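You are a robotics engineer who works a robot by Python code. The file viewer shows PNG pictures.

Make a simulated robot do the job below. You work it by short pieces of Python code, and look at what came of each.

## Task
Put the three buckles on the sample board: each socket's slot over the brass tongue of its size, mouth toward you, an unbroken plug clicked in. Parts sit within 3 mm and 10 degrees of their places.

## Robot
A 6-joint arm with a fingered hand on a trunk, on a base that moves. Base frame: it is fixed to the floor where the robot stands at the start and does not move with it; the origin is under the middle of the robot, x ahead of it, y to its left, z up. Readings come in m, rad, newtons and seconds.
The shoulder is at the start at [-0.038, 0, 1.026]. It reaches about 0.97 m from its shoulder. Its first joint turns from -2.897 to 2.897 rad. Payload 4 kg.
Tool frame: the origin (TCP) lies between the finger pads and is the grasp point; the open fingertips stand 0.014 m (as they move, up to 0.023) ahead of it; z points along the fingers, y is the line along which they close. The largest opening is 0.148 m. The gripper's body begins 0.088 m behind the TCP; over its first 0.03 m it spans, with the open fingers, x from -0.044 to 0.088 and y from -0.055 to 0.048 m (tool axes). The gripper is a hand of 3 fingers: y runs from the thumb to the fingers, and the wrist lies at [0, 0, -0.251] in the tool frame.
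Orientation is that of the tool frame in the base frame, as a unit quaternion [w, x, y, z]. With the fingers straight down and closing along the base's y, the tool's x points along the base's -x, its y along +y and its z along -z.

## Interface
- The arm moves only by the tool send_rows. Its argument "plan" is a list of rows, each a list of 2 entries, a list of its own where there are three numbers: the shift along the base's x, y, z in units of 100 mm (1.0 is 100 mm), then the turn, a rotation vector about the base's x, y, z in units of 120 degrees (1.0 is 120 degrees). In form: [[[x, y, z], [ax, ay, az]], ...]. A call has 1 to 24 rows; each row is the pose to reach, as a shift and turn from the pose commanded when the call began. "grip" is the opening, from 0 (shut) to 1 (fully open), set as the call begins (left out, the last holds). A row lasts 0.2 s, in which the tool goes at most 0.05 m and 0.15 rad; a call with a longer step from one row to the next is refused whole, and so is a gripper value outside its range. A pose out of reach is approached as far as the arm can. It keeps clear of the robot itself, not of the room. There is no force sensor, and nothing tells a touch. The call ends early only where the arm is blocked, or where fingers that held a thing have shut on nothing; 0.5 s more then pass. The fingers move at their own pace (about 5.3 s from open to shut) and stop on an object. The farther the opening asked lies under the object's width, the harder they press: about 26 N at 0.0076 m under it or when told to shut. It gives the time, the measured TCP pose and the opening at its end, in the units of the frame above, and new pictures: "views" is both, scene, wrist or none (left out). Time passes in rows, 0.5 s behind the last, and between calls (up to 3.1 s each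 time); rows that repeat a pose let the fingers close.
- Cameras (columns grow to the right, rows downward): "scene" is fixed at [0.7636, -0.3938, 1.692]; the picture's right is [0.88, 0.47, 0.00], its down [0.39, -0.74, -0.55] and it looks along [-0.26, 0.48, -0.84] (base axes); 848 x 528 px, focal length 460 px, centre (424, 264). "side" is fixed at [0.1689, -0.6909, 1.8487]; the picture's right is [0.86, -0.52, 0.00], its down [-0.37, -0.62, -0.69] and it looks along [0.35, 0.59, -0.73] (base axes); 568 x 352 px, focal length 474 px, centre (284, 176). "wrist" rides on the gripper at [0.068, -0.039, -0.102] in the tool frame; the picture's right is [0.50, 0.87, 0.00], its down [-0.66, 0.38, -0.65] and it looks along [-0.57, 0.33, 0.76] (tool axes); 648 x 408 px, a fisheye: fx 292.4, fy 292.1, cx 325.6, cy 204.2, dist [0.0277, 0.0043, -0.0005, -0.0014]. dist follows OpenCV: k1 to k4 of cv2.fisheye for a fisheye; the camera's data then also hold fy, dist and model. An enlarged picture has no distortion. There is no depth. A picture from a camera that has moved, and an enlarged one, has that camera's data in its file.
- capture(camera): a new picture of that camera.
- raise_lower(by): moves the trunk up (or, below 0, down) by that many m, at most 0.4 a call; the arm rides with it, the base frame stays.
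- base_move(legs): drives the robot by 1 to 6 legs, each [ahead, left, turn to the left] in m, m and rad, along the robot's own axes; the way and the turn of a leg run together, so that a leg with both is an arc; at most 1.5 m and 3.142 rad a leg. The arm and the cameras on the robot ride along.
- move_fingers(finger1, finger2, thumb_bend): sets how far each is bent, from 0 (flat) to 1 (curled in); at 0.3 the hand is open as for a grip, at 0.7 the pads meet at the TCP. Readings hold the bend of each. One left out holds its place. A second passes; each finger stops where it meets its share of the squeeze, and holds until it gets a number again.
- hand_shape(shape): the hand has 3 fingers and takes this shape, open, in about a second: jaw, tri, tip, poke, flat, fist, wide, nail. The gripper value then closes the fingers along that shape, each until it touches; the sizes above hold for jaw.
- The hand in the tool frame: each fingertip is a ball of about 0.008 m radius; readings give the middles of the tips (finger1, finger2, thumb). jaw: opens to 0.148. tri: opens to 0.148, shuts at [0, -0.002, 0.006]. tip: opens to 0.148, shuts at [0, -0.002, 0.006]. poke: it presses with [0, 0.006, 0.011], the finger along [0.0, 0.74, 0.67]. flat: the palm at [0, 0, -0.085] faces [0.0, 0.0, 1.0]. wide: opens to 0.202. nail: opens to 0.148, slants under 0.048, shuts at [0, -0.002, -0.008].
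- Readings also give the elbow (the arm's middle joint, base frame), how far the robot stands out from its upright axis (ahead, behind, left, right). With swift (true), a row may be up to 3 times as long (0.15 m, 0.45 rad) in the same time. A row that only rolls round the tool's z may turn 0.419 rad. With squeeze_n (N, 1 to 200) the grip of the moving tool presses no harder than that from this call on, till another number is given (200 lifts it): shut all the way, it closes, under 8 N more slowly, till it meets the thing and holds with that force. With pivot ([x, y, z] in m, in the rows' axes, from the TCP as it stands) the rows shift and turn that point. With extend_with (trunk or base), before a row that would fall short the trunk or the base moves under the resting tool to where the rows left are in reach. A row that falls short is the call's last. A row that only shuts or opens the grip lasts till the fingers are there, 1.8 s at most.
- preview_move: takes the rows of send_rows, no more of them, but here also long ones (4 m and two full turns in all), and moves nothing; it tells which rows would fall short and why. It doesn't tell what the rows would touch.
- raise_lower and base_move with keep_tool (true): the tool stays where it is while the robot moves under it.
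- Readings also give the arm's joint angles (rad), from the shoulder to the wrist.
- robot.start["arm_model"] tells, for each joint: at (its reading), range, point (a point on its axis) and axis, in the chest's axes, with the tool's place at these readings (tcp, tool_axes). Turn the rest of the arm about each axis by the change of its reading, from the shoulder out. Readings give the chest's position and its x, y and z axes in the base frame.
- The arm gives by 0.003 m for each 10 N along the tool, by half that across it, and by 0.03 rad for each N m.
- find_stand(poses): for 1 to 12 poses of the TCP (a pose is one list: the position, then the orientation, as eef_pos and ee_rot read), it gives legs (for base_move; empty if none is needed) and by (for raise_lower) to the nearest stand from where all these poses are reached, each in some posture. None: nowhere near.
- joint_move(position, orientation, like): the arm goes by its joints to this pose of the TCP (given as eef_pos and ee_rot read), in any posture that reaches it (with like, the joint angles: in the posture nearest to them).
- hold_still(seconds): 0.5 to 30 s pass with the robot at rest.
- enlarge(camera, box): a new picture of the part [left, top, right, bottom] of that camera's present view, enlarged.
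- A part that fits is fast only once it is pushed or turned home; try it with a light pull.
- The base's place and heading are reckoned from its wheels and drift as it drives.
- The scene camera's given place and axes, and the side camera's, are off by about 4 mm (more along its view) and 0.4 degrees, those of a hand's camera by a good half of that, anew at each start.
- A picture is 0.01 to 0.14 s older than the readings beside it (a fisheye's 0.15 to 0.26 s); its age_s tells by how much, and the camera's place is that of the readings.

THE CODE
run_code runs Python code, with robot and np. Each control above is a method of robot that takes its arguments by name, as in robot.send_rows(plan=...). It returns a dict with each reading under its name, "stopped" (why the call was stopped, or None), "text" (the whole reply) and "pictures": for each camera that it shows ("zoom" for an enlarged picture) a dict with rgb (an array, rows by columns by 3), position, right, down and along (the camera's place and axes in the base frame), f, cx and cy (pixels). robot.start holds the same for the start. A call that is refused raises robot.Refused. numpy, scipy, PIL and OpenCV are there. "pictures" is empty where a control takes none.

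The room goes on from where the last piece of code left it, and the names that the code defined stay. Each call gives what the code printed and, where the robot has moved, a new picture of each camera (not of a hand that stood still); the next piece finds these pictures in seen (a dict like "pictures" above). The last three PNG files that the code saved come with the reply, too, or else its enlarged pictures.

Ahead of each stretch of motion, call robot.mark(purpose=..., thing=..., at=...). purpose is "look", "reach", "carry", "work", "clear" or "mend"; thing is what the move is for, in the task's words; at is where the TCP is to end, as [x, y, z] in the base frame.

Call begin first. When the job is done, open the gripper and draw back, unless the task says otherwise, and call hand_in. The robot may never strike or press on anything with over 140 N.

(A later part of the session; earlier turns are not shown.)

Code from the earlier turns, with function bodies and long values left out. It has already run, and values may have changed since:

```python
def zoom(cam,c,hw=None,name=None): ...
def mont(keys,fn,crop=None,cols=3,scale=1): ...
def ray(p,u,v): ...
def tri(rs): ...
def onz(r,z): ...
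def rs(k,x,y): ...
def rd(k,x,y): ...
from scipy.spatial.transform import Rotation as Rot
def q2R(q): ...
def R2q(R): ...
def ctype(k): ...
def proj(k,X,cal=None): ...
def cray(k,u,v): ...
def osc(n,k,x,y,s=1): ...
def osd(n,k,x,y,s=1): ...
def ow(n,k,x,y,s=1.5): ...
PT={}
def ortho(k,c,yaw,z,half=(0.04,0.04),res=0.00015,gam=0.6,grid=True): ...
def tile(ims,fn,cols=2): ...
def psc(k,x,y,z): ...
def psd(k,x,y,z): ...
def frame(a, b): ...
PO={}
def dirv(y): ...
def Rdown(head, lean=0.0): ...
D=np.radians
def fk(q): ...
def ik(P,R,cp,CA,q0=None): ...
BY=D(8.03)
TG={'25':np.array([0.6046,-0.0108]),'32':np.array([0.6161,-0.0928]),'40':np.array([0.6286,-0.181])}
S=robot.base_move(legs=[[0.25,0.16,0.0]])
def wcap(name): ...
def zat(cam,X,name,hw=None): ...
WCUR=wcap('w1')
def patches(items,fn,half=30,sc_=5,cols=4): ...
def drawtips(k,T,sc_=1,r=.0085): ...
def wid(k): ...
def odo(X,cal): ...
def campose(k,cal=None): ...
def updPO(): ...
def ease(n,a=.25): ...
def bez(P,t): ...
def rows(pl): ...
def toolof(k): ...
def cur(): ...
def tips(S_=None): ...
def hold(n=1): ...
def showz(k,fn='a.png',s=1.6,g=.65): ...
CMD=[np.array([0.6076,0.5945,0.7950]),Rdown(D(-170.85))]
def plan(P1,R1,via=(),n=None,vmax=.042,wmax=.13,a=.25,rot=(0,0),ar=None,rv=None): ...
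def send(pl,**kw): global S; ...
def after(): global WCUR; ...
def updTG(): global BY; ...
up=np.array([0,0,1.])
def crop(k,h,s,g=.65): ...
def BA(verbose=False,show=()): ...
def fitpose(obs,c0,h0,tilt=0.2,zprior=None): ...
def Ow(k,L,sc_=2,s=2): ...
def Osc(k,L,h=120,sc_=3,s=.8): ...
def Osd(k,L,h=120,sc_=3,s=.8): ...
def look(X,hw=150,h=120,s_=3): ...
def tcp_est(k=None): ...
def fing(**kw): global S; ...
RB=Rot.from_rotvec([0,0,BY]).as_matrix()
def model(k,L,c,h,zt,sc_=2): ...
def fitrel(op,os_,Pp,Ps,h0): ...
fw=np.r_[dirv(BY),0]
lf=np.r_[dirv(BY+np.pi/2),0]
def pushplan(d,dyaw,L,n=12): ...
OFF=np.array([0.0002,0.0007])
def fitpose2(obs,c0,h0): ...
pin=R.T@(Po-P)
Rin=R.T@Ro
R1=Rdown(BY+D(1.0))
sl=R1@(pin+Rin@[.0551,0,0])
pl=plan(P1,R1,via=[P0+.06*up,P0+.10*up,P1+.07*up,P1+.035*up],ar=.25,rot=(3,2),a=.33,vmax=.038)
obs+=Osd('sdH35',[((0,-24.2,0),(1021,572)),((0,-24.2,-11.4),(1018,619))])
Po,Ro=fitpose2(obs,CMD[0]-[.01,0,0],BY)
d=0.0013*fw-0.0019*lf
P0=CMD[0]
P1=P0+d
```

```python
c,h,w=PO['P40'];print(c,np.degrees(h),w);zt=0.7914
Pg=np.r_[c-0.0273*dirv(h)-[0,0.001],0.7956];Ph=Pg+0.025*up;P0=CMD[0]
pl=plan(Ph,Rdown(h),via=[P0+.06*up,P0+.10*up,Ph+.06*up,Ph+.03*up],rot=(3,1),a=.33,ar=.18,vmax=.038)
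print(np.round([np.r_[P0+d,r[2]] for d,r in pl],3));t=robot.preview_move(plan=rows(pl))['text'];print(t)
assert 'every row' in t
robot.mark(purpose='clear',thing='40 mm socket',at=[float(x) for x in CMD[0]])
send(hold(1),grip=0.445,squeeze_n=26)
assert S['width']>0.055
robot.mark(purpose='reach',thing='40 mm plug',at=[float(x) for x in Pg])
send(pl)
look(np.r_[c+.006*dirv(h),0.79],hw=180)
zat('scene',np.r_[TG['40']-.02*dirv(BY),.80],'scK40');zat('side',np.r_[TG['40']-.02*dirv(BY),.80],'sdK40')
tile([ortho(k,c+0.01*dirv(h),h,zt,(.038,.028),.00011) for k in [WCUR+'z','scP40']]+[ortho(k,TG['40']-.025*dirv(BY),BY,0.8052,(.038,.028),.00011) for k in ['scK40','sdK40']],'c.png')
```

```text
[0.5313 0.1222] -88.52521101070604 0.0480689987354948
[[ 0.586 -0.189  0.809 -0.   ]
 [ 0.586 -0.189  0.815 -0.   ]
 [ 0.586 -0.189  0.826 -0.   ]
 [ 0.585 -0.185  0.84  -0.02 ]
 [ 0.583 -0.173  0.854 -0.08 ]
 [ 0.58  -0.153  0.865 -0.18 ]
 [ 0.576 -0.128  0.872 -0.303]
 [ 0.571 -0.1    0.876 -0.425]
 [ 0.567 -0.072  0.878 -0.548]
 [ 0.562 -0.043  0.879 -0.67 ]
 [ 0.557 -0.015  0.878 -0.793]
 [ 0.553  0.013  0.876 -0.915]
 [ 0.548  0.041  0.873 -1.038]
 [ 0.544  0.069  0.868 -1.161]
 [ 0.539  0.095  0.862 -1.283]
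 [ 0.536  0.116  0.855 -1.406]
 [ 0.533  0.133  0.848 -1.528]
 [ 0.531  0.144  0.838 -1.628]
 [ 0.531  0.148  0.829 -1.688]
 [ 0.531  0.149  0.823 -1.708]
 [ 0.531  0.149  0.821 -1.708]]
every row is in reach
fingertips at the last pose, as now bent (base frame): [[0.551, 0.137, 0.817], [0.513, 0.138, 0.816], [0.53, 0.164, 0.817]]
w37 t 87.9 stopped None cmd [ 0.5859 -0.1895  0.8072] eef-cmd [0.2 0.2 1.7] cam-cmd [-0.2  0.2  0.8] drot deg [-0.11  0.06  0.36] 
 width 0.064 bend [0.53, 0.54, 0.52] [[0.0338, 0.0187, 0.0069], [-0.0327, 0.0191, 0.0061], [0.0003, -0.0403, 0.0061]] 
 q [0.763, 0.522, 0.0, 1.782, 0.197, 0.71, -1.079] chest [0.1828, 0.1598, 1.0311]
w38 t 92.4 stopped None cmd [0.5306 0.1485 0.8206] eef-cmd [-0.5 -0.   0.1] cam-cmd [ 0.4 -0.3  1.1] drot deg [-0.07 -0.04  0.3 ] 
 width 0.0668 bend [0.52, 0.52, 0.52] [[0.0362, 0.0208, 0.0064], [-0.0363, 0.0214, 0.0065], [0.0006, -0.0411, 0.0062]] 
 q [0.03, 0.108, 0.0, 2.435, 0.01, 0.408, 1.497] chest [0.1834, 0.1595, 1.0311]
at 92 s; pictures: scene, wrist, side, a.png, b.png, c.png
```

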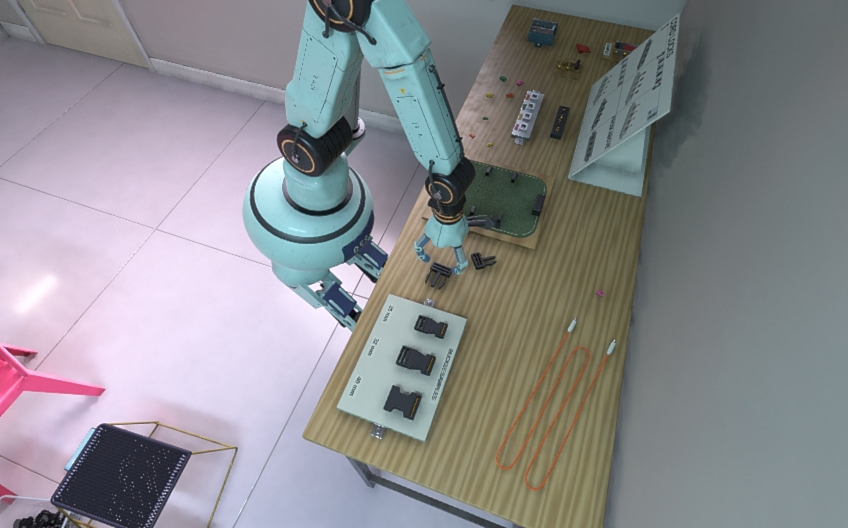

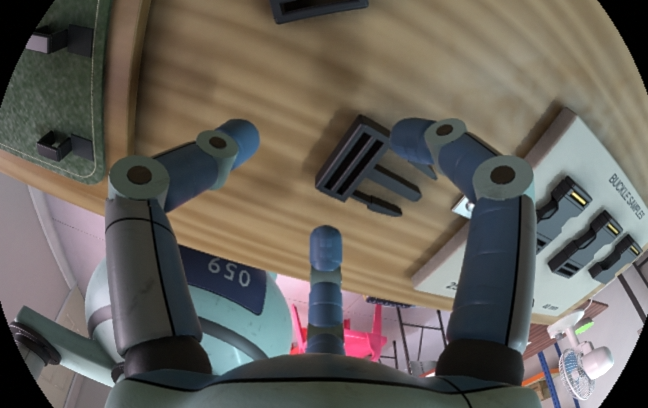

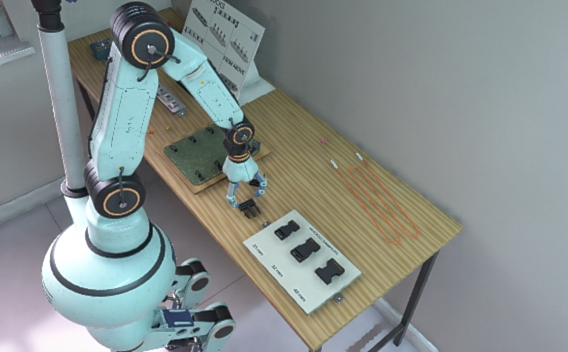

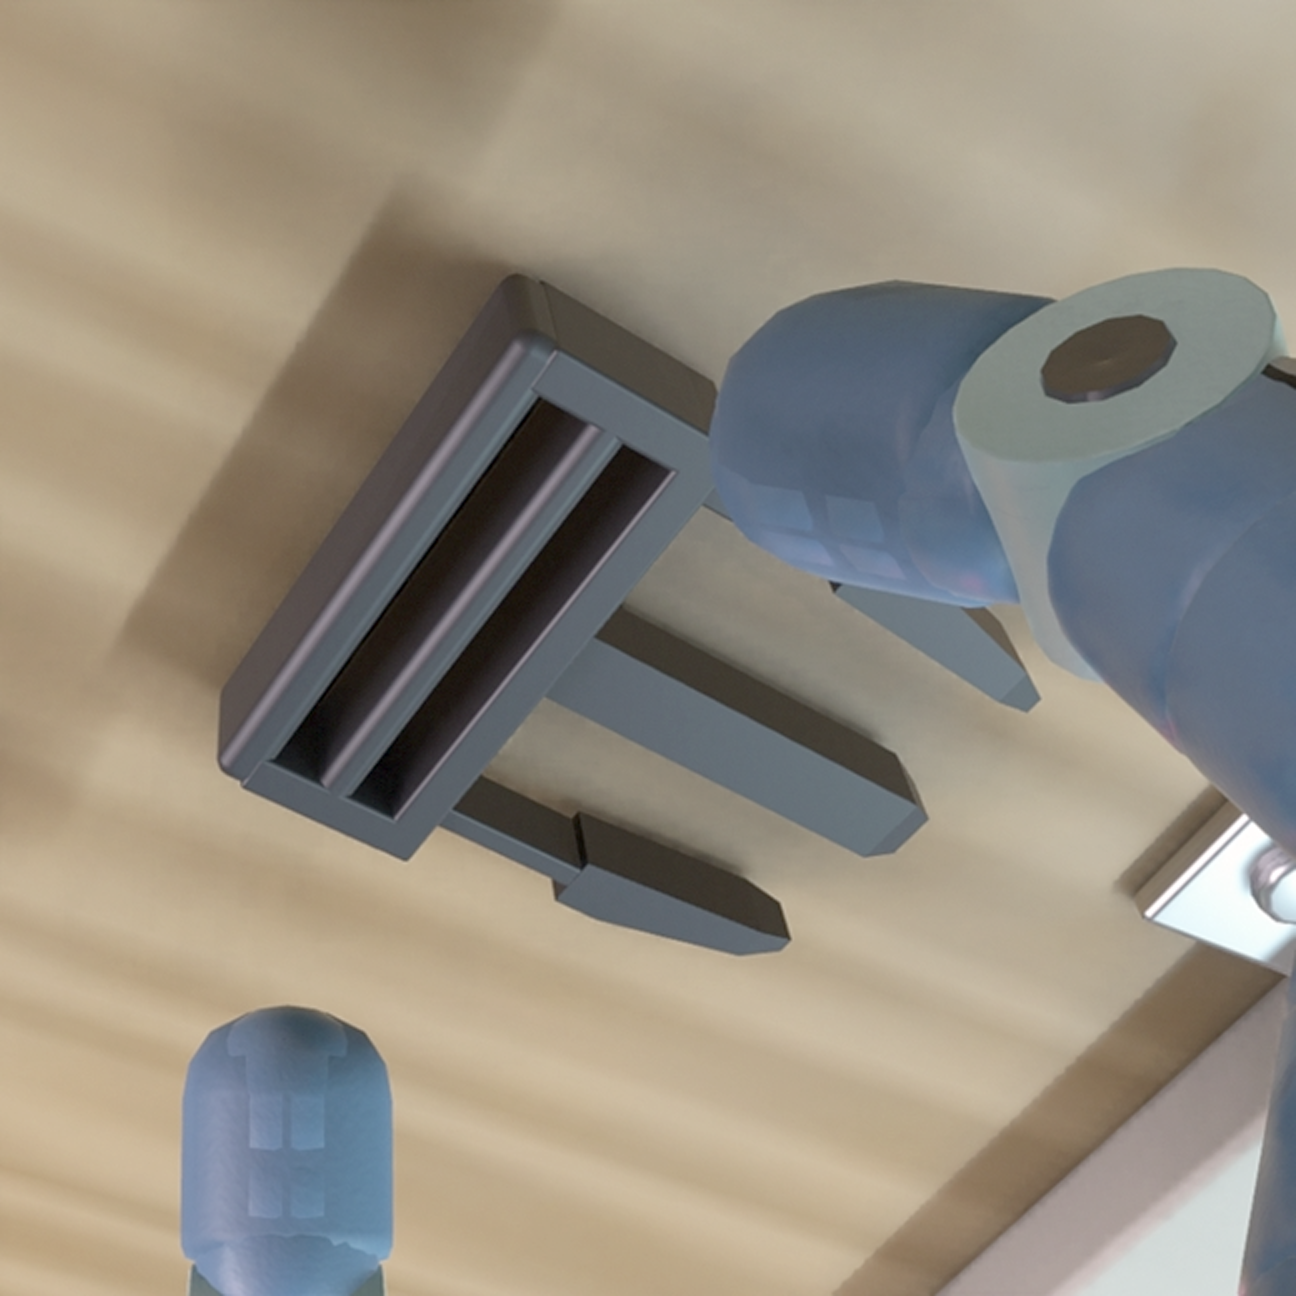

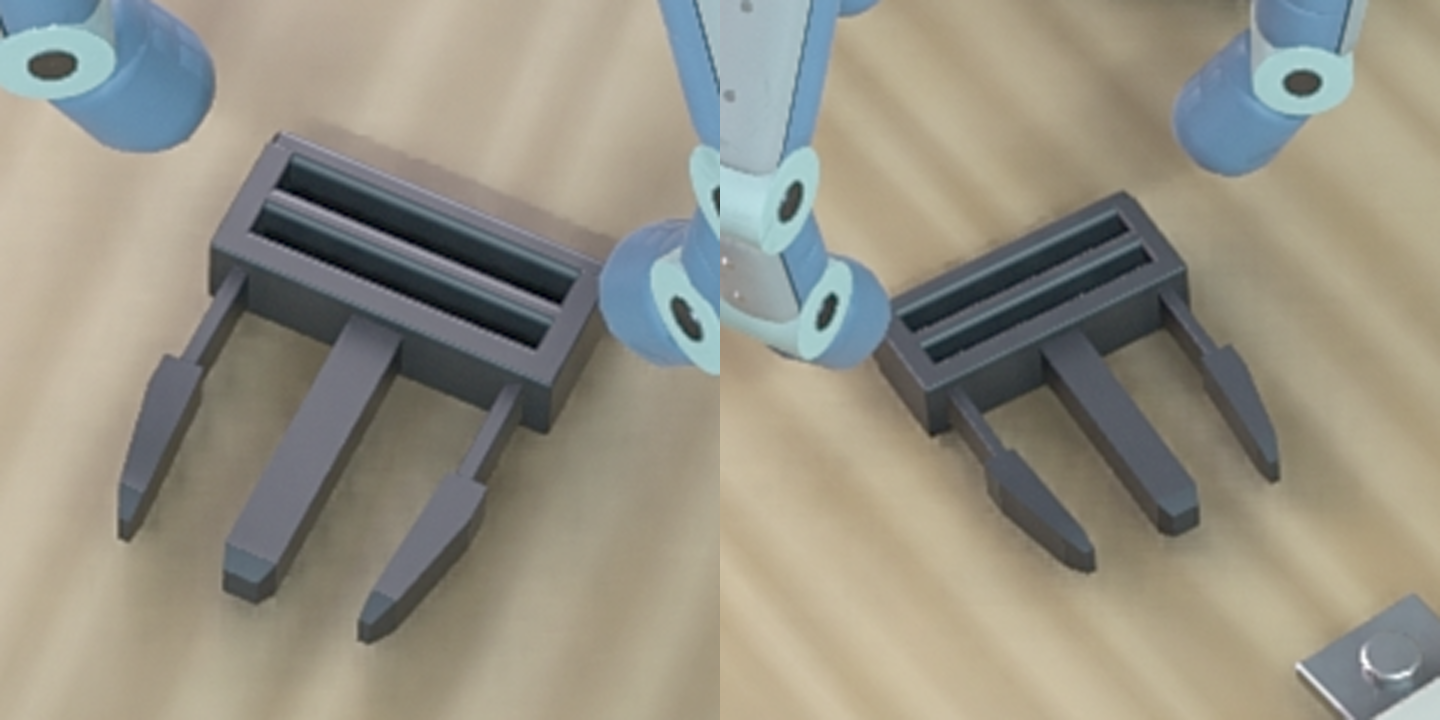

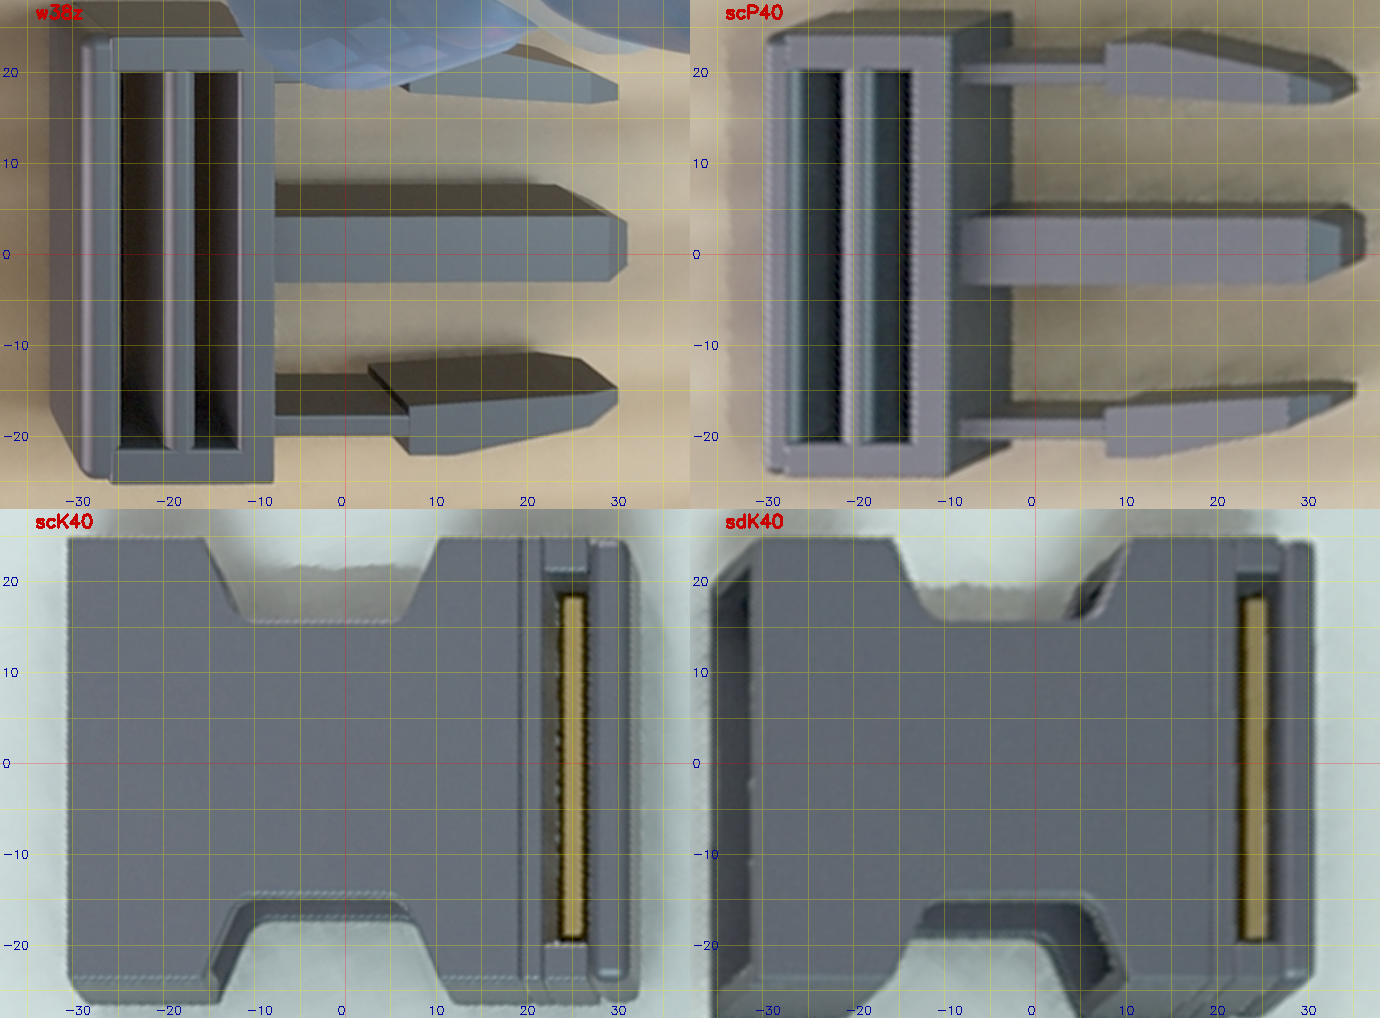

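```python
MP40=model('w38z',[(407,861,0),(679,471,0),(396,820,0),(556,351,0),(243,787,0),(864,857,-2),(556,899,-2),(1001,701,-2)],c+0.0013*dirv(h)+0.0001*dirv(h+np.pi/2),h,zt+0.0015);print(np.round(MP40,1))
Pg=np.r_[c-0.0263*dirv(h)-0.0003*dirv(h+np.pi/2),0.7952]
send(plan(Pg,Rdown(h-D(.2)),n=5,a=.4))
fing(finger1=0.62,finger2=0.62,thumb_bend=0.722)
look(np.r_[c+.006*dirv(h),0.79],hw=190)
```

```text
[[  0.  -24.1   0. ]
 [ -3.3  20.8   0. ]
 [ -3.5 -20.5   0. ]
 [-17.7  24.1   0. ]
 [-17.5 -24.2   0. ]
 [ 38.   -3.3  -2. ]
 [ 16.  -22.3  -2. ]
 [ 36.2  16.5  -2. ]]
w39 t 93.7 stopped None cmd [0.5304 0.1485 0.7952] eef-cmd [ 0.1  1.5 -0.7] cam-cmd [0.5 1.6 0.5] drot deg [-0.2   0.06  0.47] 
 width 0.0668 bend [0.52, 0.52, 0.52] [[0.0362, 0.0208, 0.0064], [-0.0363, 0.0214, 0.0065], [0.0006, -0.0411, 0.0062]] 
 q [0.026, 0.183, 0.0, 2.443, 0.01, 0.326, 1.499] chest [0.1834, 0.1595, 1.0311]
w40 t 94.9 stopped None cmd [0.5304 0.1485 0.7952] eef-cmd [0.7 1.5 2. ] cam-cmd [0.  0.1 3.2] drot deg [-0.01 -0.03  0.42] 
 width 0.0213 bend [0.56, 0.56, 0.7] [[0.0299, 0.013, 0.0079], [-0.0298, 0.0129, 0.0082], [-0.0004, -0.0077, 0.0074]] 
 q [0.028, 0.178, 0.0, 2.442, 0.017, 0.333, 1.492] chest [0.1831, 0.1596, 1.031]
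at 95 s; pictures: scene, wrist, side, a.png, b.png
```

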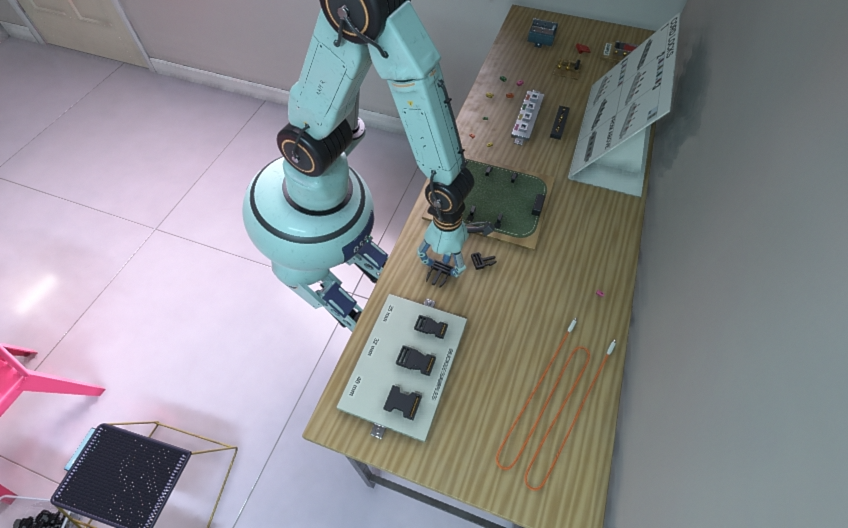

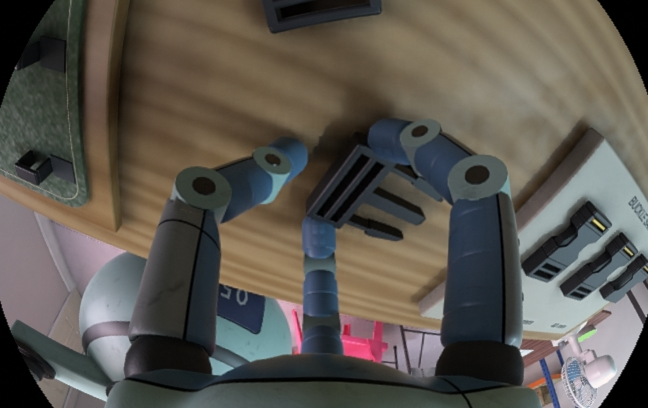

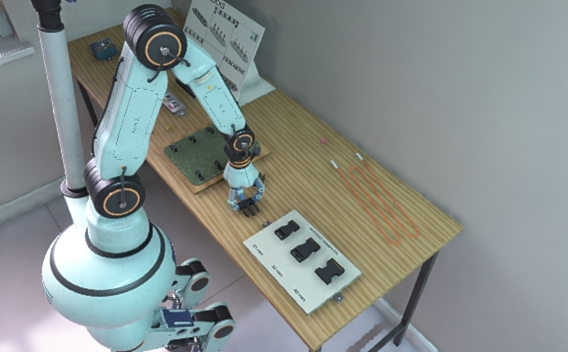

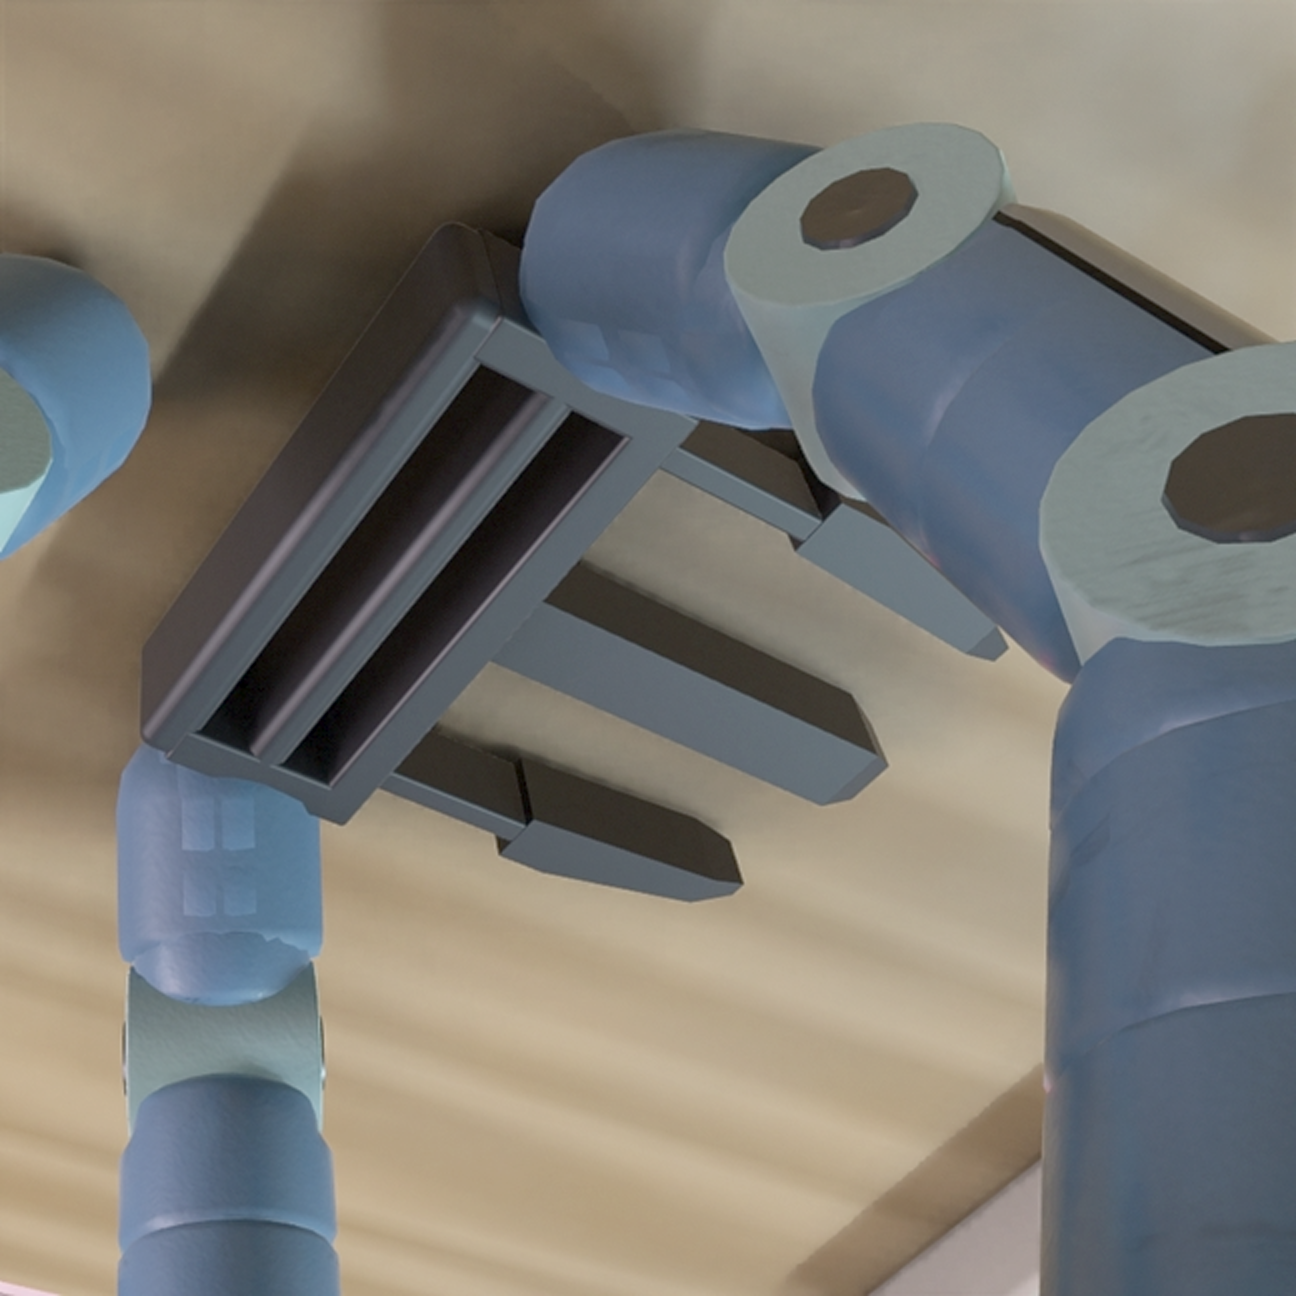

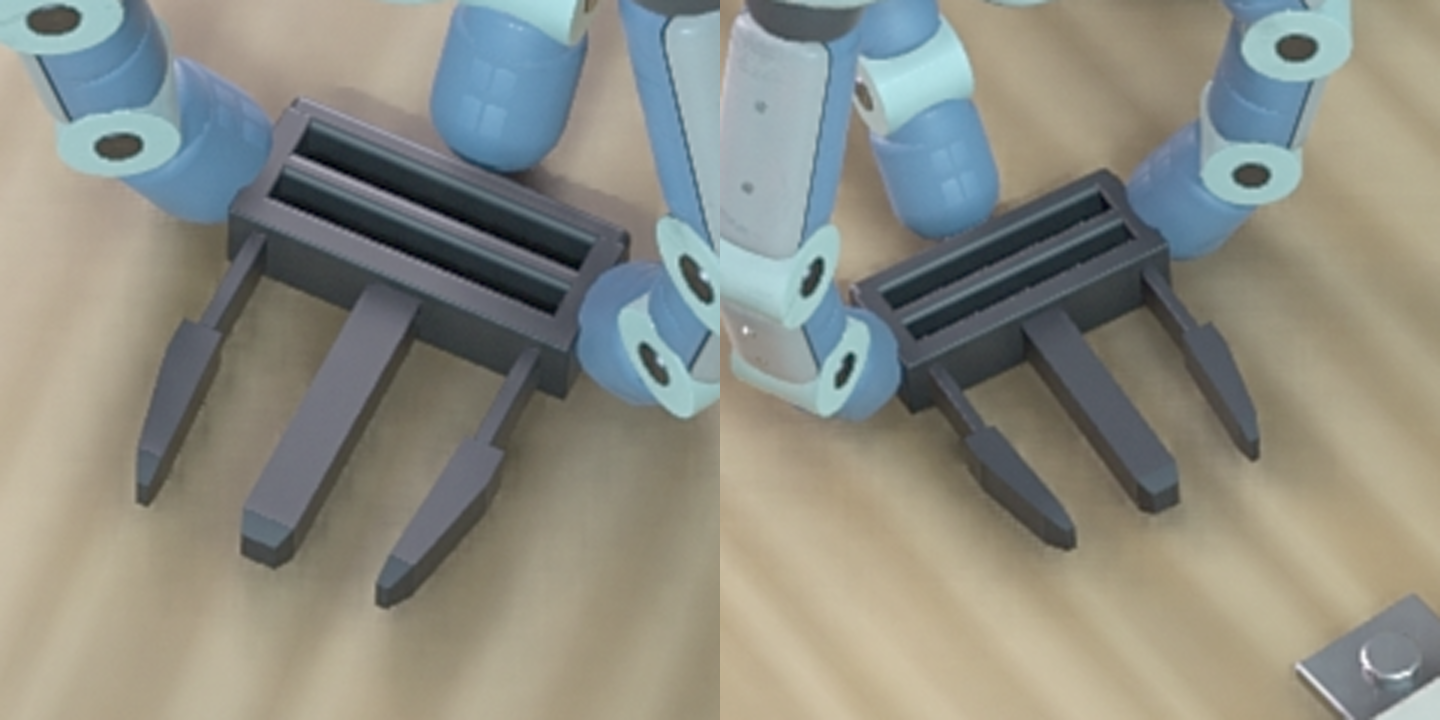

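```python
M40=TG['40']-0.0556*dirv(BY)+0.0006*dirv(BY+np.pi/2)
robot.mark(purpose='carry',thing='40 mm plug',at=[float(x) for x in np.r_[M40-0.069*dirv(BY),0.813]])
send(plan(CMD[0]+0.03*up,CMD[1],n=5,a=.4))
look(CMD[0]+np.r_[0.03*dirv(h),-0.008],hw=190)
```

```text
w41 t 96.1 stopped None cmd [0.5304 0.1485 0.8252] eef-cmd [0.5 1.4 2.3] cam-cmd [2.2 0.4 0.5] drot deg [-0.13 -0.09  0.44] 
 width 0.0221 bend [0.56, 0.56, 0.7] [[0.0297, 0.0142, 0.0084], [-0.0293, 0.014, 0.009], [-0.0004, -0.0077, 0.0074]] 
 q [0.028, 0.094, 0.0, 2.433, 0.01, 0.426, 1.499] chest [0.1833, 0.1595, 1.0311]
at 96 s; pictures: scene, wrist, side, a.png, b.png
```

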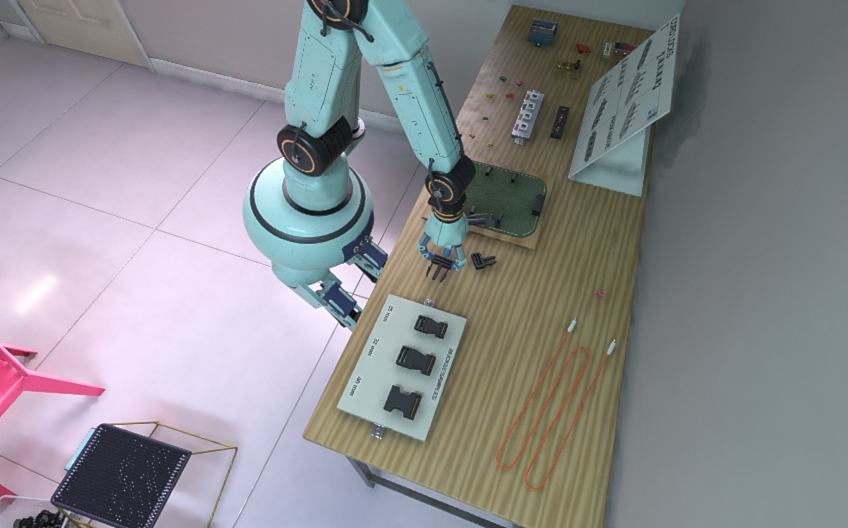

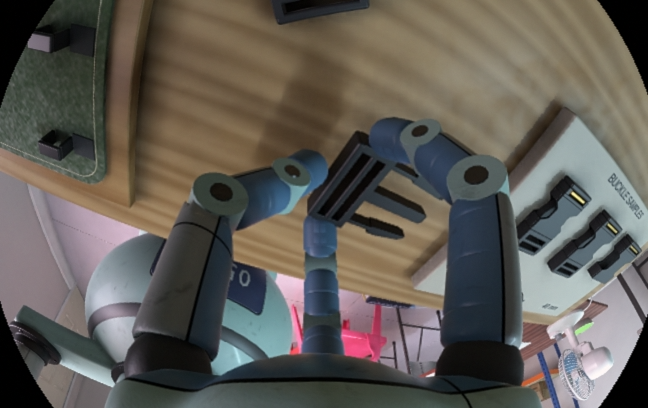

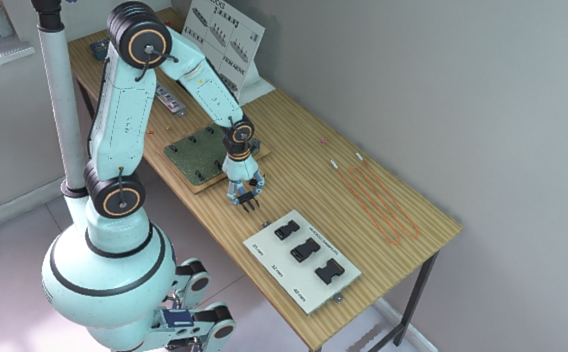

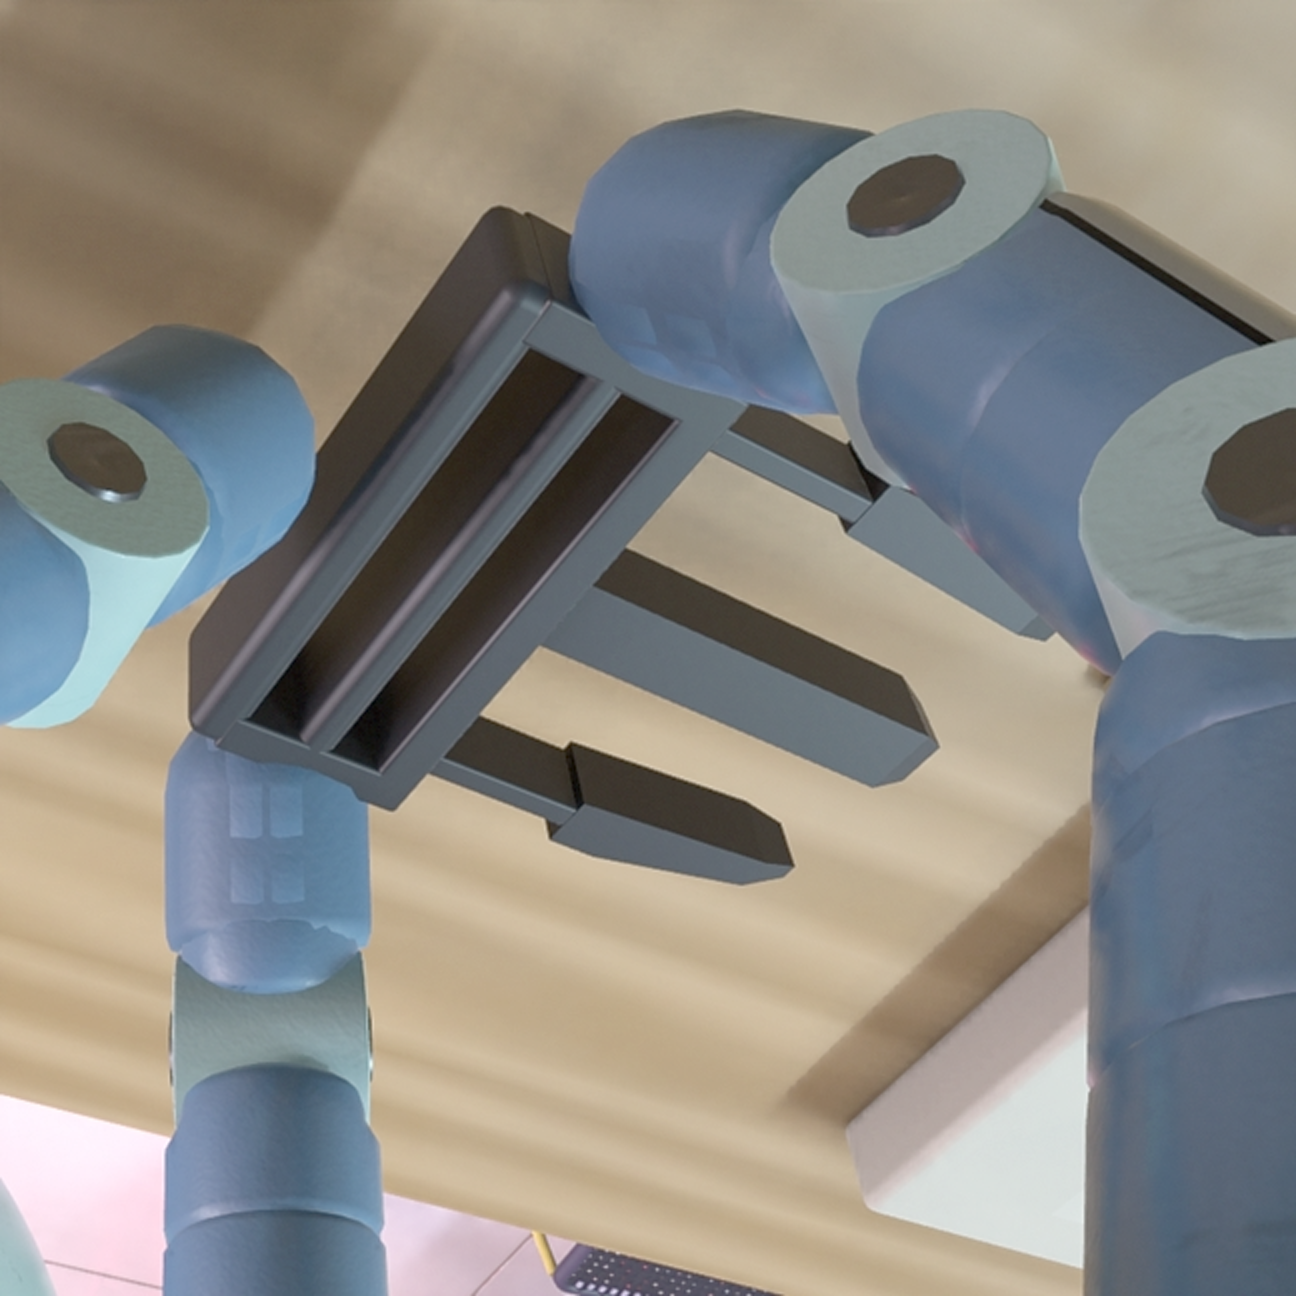

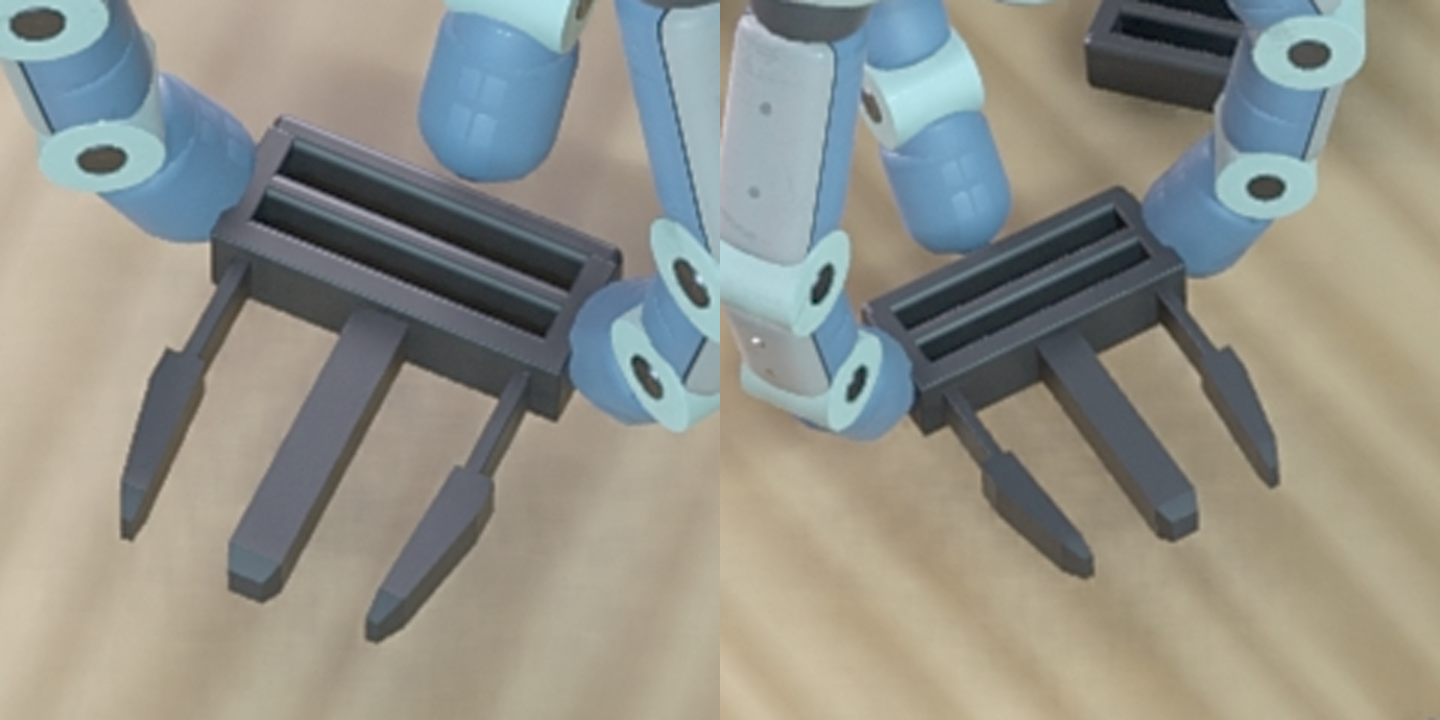

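```python
obs=Ow('w41z',zip(MP40,[(395,811),(682,421),(382,775),(551,301),(215,744),(873,787),(551,839),(1017,635)]),s=1)
Po,Ro=fitpose(obs,np.r_[c,0.818],h)
P,R=tcp_est();pin=R.T@(Po-P);Rin=R.T@Ro;print('in tool',pin*1e3,np.degrees(Rot.from_matrix(Rdown(0)@Rin).as_euler('ZYX')))
print('tips in plug frame',(tips()-Po)@Ro*1e3)
obs+=Osc('scH41',[((0,-24.1,0),(213,234)),((0,24.1,0),(560,377)),((16,-22.3,-2),(166,349)),((16,22.3,-2),(494,479)),((38,-3.5,-2),(231,541))])
obs+=Osd('sdH41',[((0,-24.1,0),(921,390)),((0,24.1,0),(1185,265)),((16,22.3,-2),(1231,346))])
Po2,Ro2=fitpose2(obs,Po,h)
print('in cmd',CMD[1].T@(Po2-CMD[0])*1e3,np.degrees(Rot.from_matrix(Rdown(0)@CMD[1].T@Ro2).as_euler('ZYX')))
```

```text
pose [0.5328 0.1252 0.8201] yaw,pitch,roll [-88.4429   2.7548  -0.0727] sd [0.0002 0.0002 0.0004 0.0025 0.0048 0.0053] 
 res [-0.7  0.2  0.5 -0.4 -0.3 -1.3 -0.5  0.3  1.3  0.9 -0.6  0.7 -0.5  0.
  0.7 -0.4  0.2 -0. ]
in tool [-0.5177 23.6124  5.6629] [-0.1599  2.8848 -0.1611]
tips in plug frame [[ -9.3469  30.2003  -3.1267]
 [ -9.352  -28.7981  -3.8936]
 [-31.1855   0.0397  -3.3107]]
pose [0.5317 0.1255 0.8188] yaw,pitch,roll [-88.4084   2.7626  -0.1572] w [-0.0009  0.0002 -0.0009  0.0015  0.0004  0.    ] sd [0.0001 0.0003 0.0004 0.0031 0.0052 0.005 ] 
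 res [-0.5  0.1  0.2 -0.4 -0.1 -1.3 -0.7  0.5  1.6  0.9 -0.7  0.7 -0.4 -0.
  0.4 -0.4 -0.4  0.5 -0.7 -0.3  1.8 -0.9 -0.9 -0.  -0.5 -0.2  1.7 -0.1
  1.1  0.4 -0.9 -0.5 -1.1  0.2 -1.2  0.5  0.1  0. ]
in cmd [ 0.8657 23.0649  6.3553] [ 0.3168  2.7626 -0.1572]
at 96 s; pictures: none, as the robot has not moved
```

```python
R1=RB@Rin.T;P1=np.r_[M40-0.045*dirv(BY)-OFF,0.8052+0.0025]-R1@pin;P0=CMD[0];print(P1)
pl=plan(P1,R1,via=[P0+.06*up,P1+.07*up-.012*fw,P1+.03*up-.012*fw],rot=(1,3),a=.33,ar=.18,n=20)
print(np.round([np.r_[P0+d,r[2]] for d,r in pl],3));t=robot.preview_move(plan=rows(pl))['text'];print(t)
assert 'every row' in t
send(pl)
look(np.r_[M40-0.02*dirv(BY),0.803],hw=200)
```

```text
[ 0.5054 -0.1982  0.8122]
[[ 0.53   0.148  0.827  0.   ]
 [ 0.53   0.146  0.833  0.022]
 [ 0.529  0.138  0.841  0.089]
 [ 0.528  0.125  0.848  0.201]
 [ 0.526  0.106  0.854  0.329]
 [ 0.523  0.083  0.859  0.457]
 [ 0.521  0.055  0.864  0.586]
 [ 0.518  0.027  0.866  0.714]
 [ 0.515 -0.002  0.868  0.842]
 [ 0.512 -0.031  0.868  0.971]
 [ 0.509 -0.059  0.867  1.099]
 [ 0.506 -0.088  0.865  1.227]
 [ 0.503 -0.116  0.862  1.356]
 [ 0.501 -0.144  0.857  1.484]
 [ 0.5   -0.167  0.85   1.595]
 [ 0.499 -0.184  0.841  1.662]
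 [ 0.5   -0.195  0.83   1.685]
 [ 0.503 -0.198  0.82   1.685]
 [ 0.505 -0.198  0.814  1.685]
 [ 0.505 -0.198  0.812  1.685]]
every row is in reach
fingertips at the last pose, as now bent (base frame): [[0.515, -0.166, 0.804], [0.524, -0.226, 0.804], [0.498, -0.199, 0.805]]
w42 t 100.4 stopped None cmd [ 0.5054 -0.1982  0.8122] eef-cmd [ 0.3 -0.2  0. ] cam-cmd [-1.3 -0.  -0.9] drot deg [0.02 0.39 0.22] 
 width 0.0221 bend [0.56, 0.56, 0.7] [[0.0297, 0.0142, 0.0084], [-0.0293, 0.014, 0.009], [-0.0004, -0.0077, 0.0074]] 
 q [0.922, 0.438, 0.0, 1.981, 0.332, 0.616, -1.328] chest [0.1833, 0.1595, 1.0311]
at 100 s; pictures: scene, wrist, side, a.png, b.png
```

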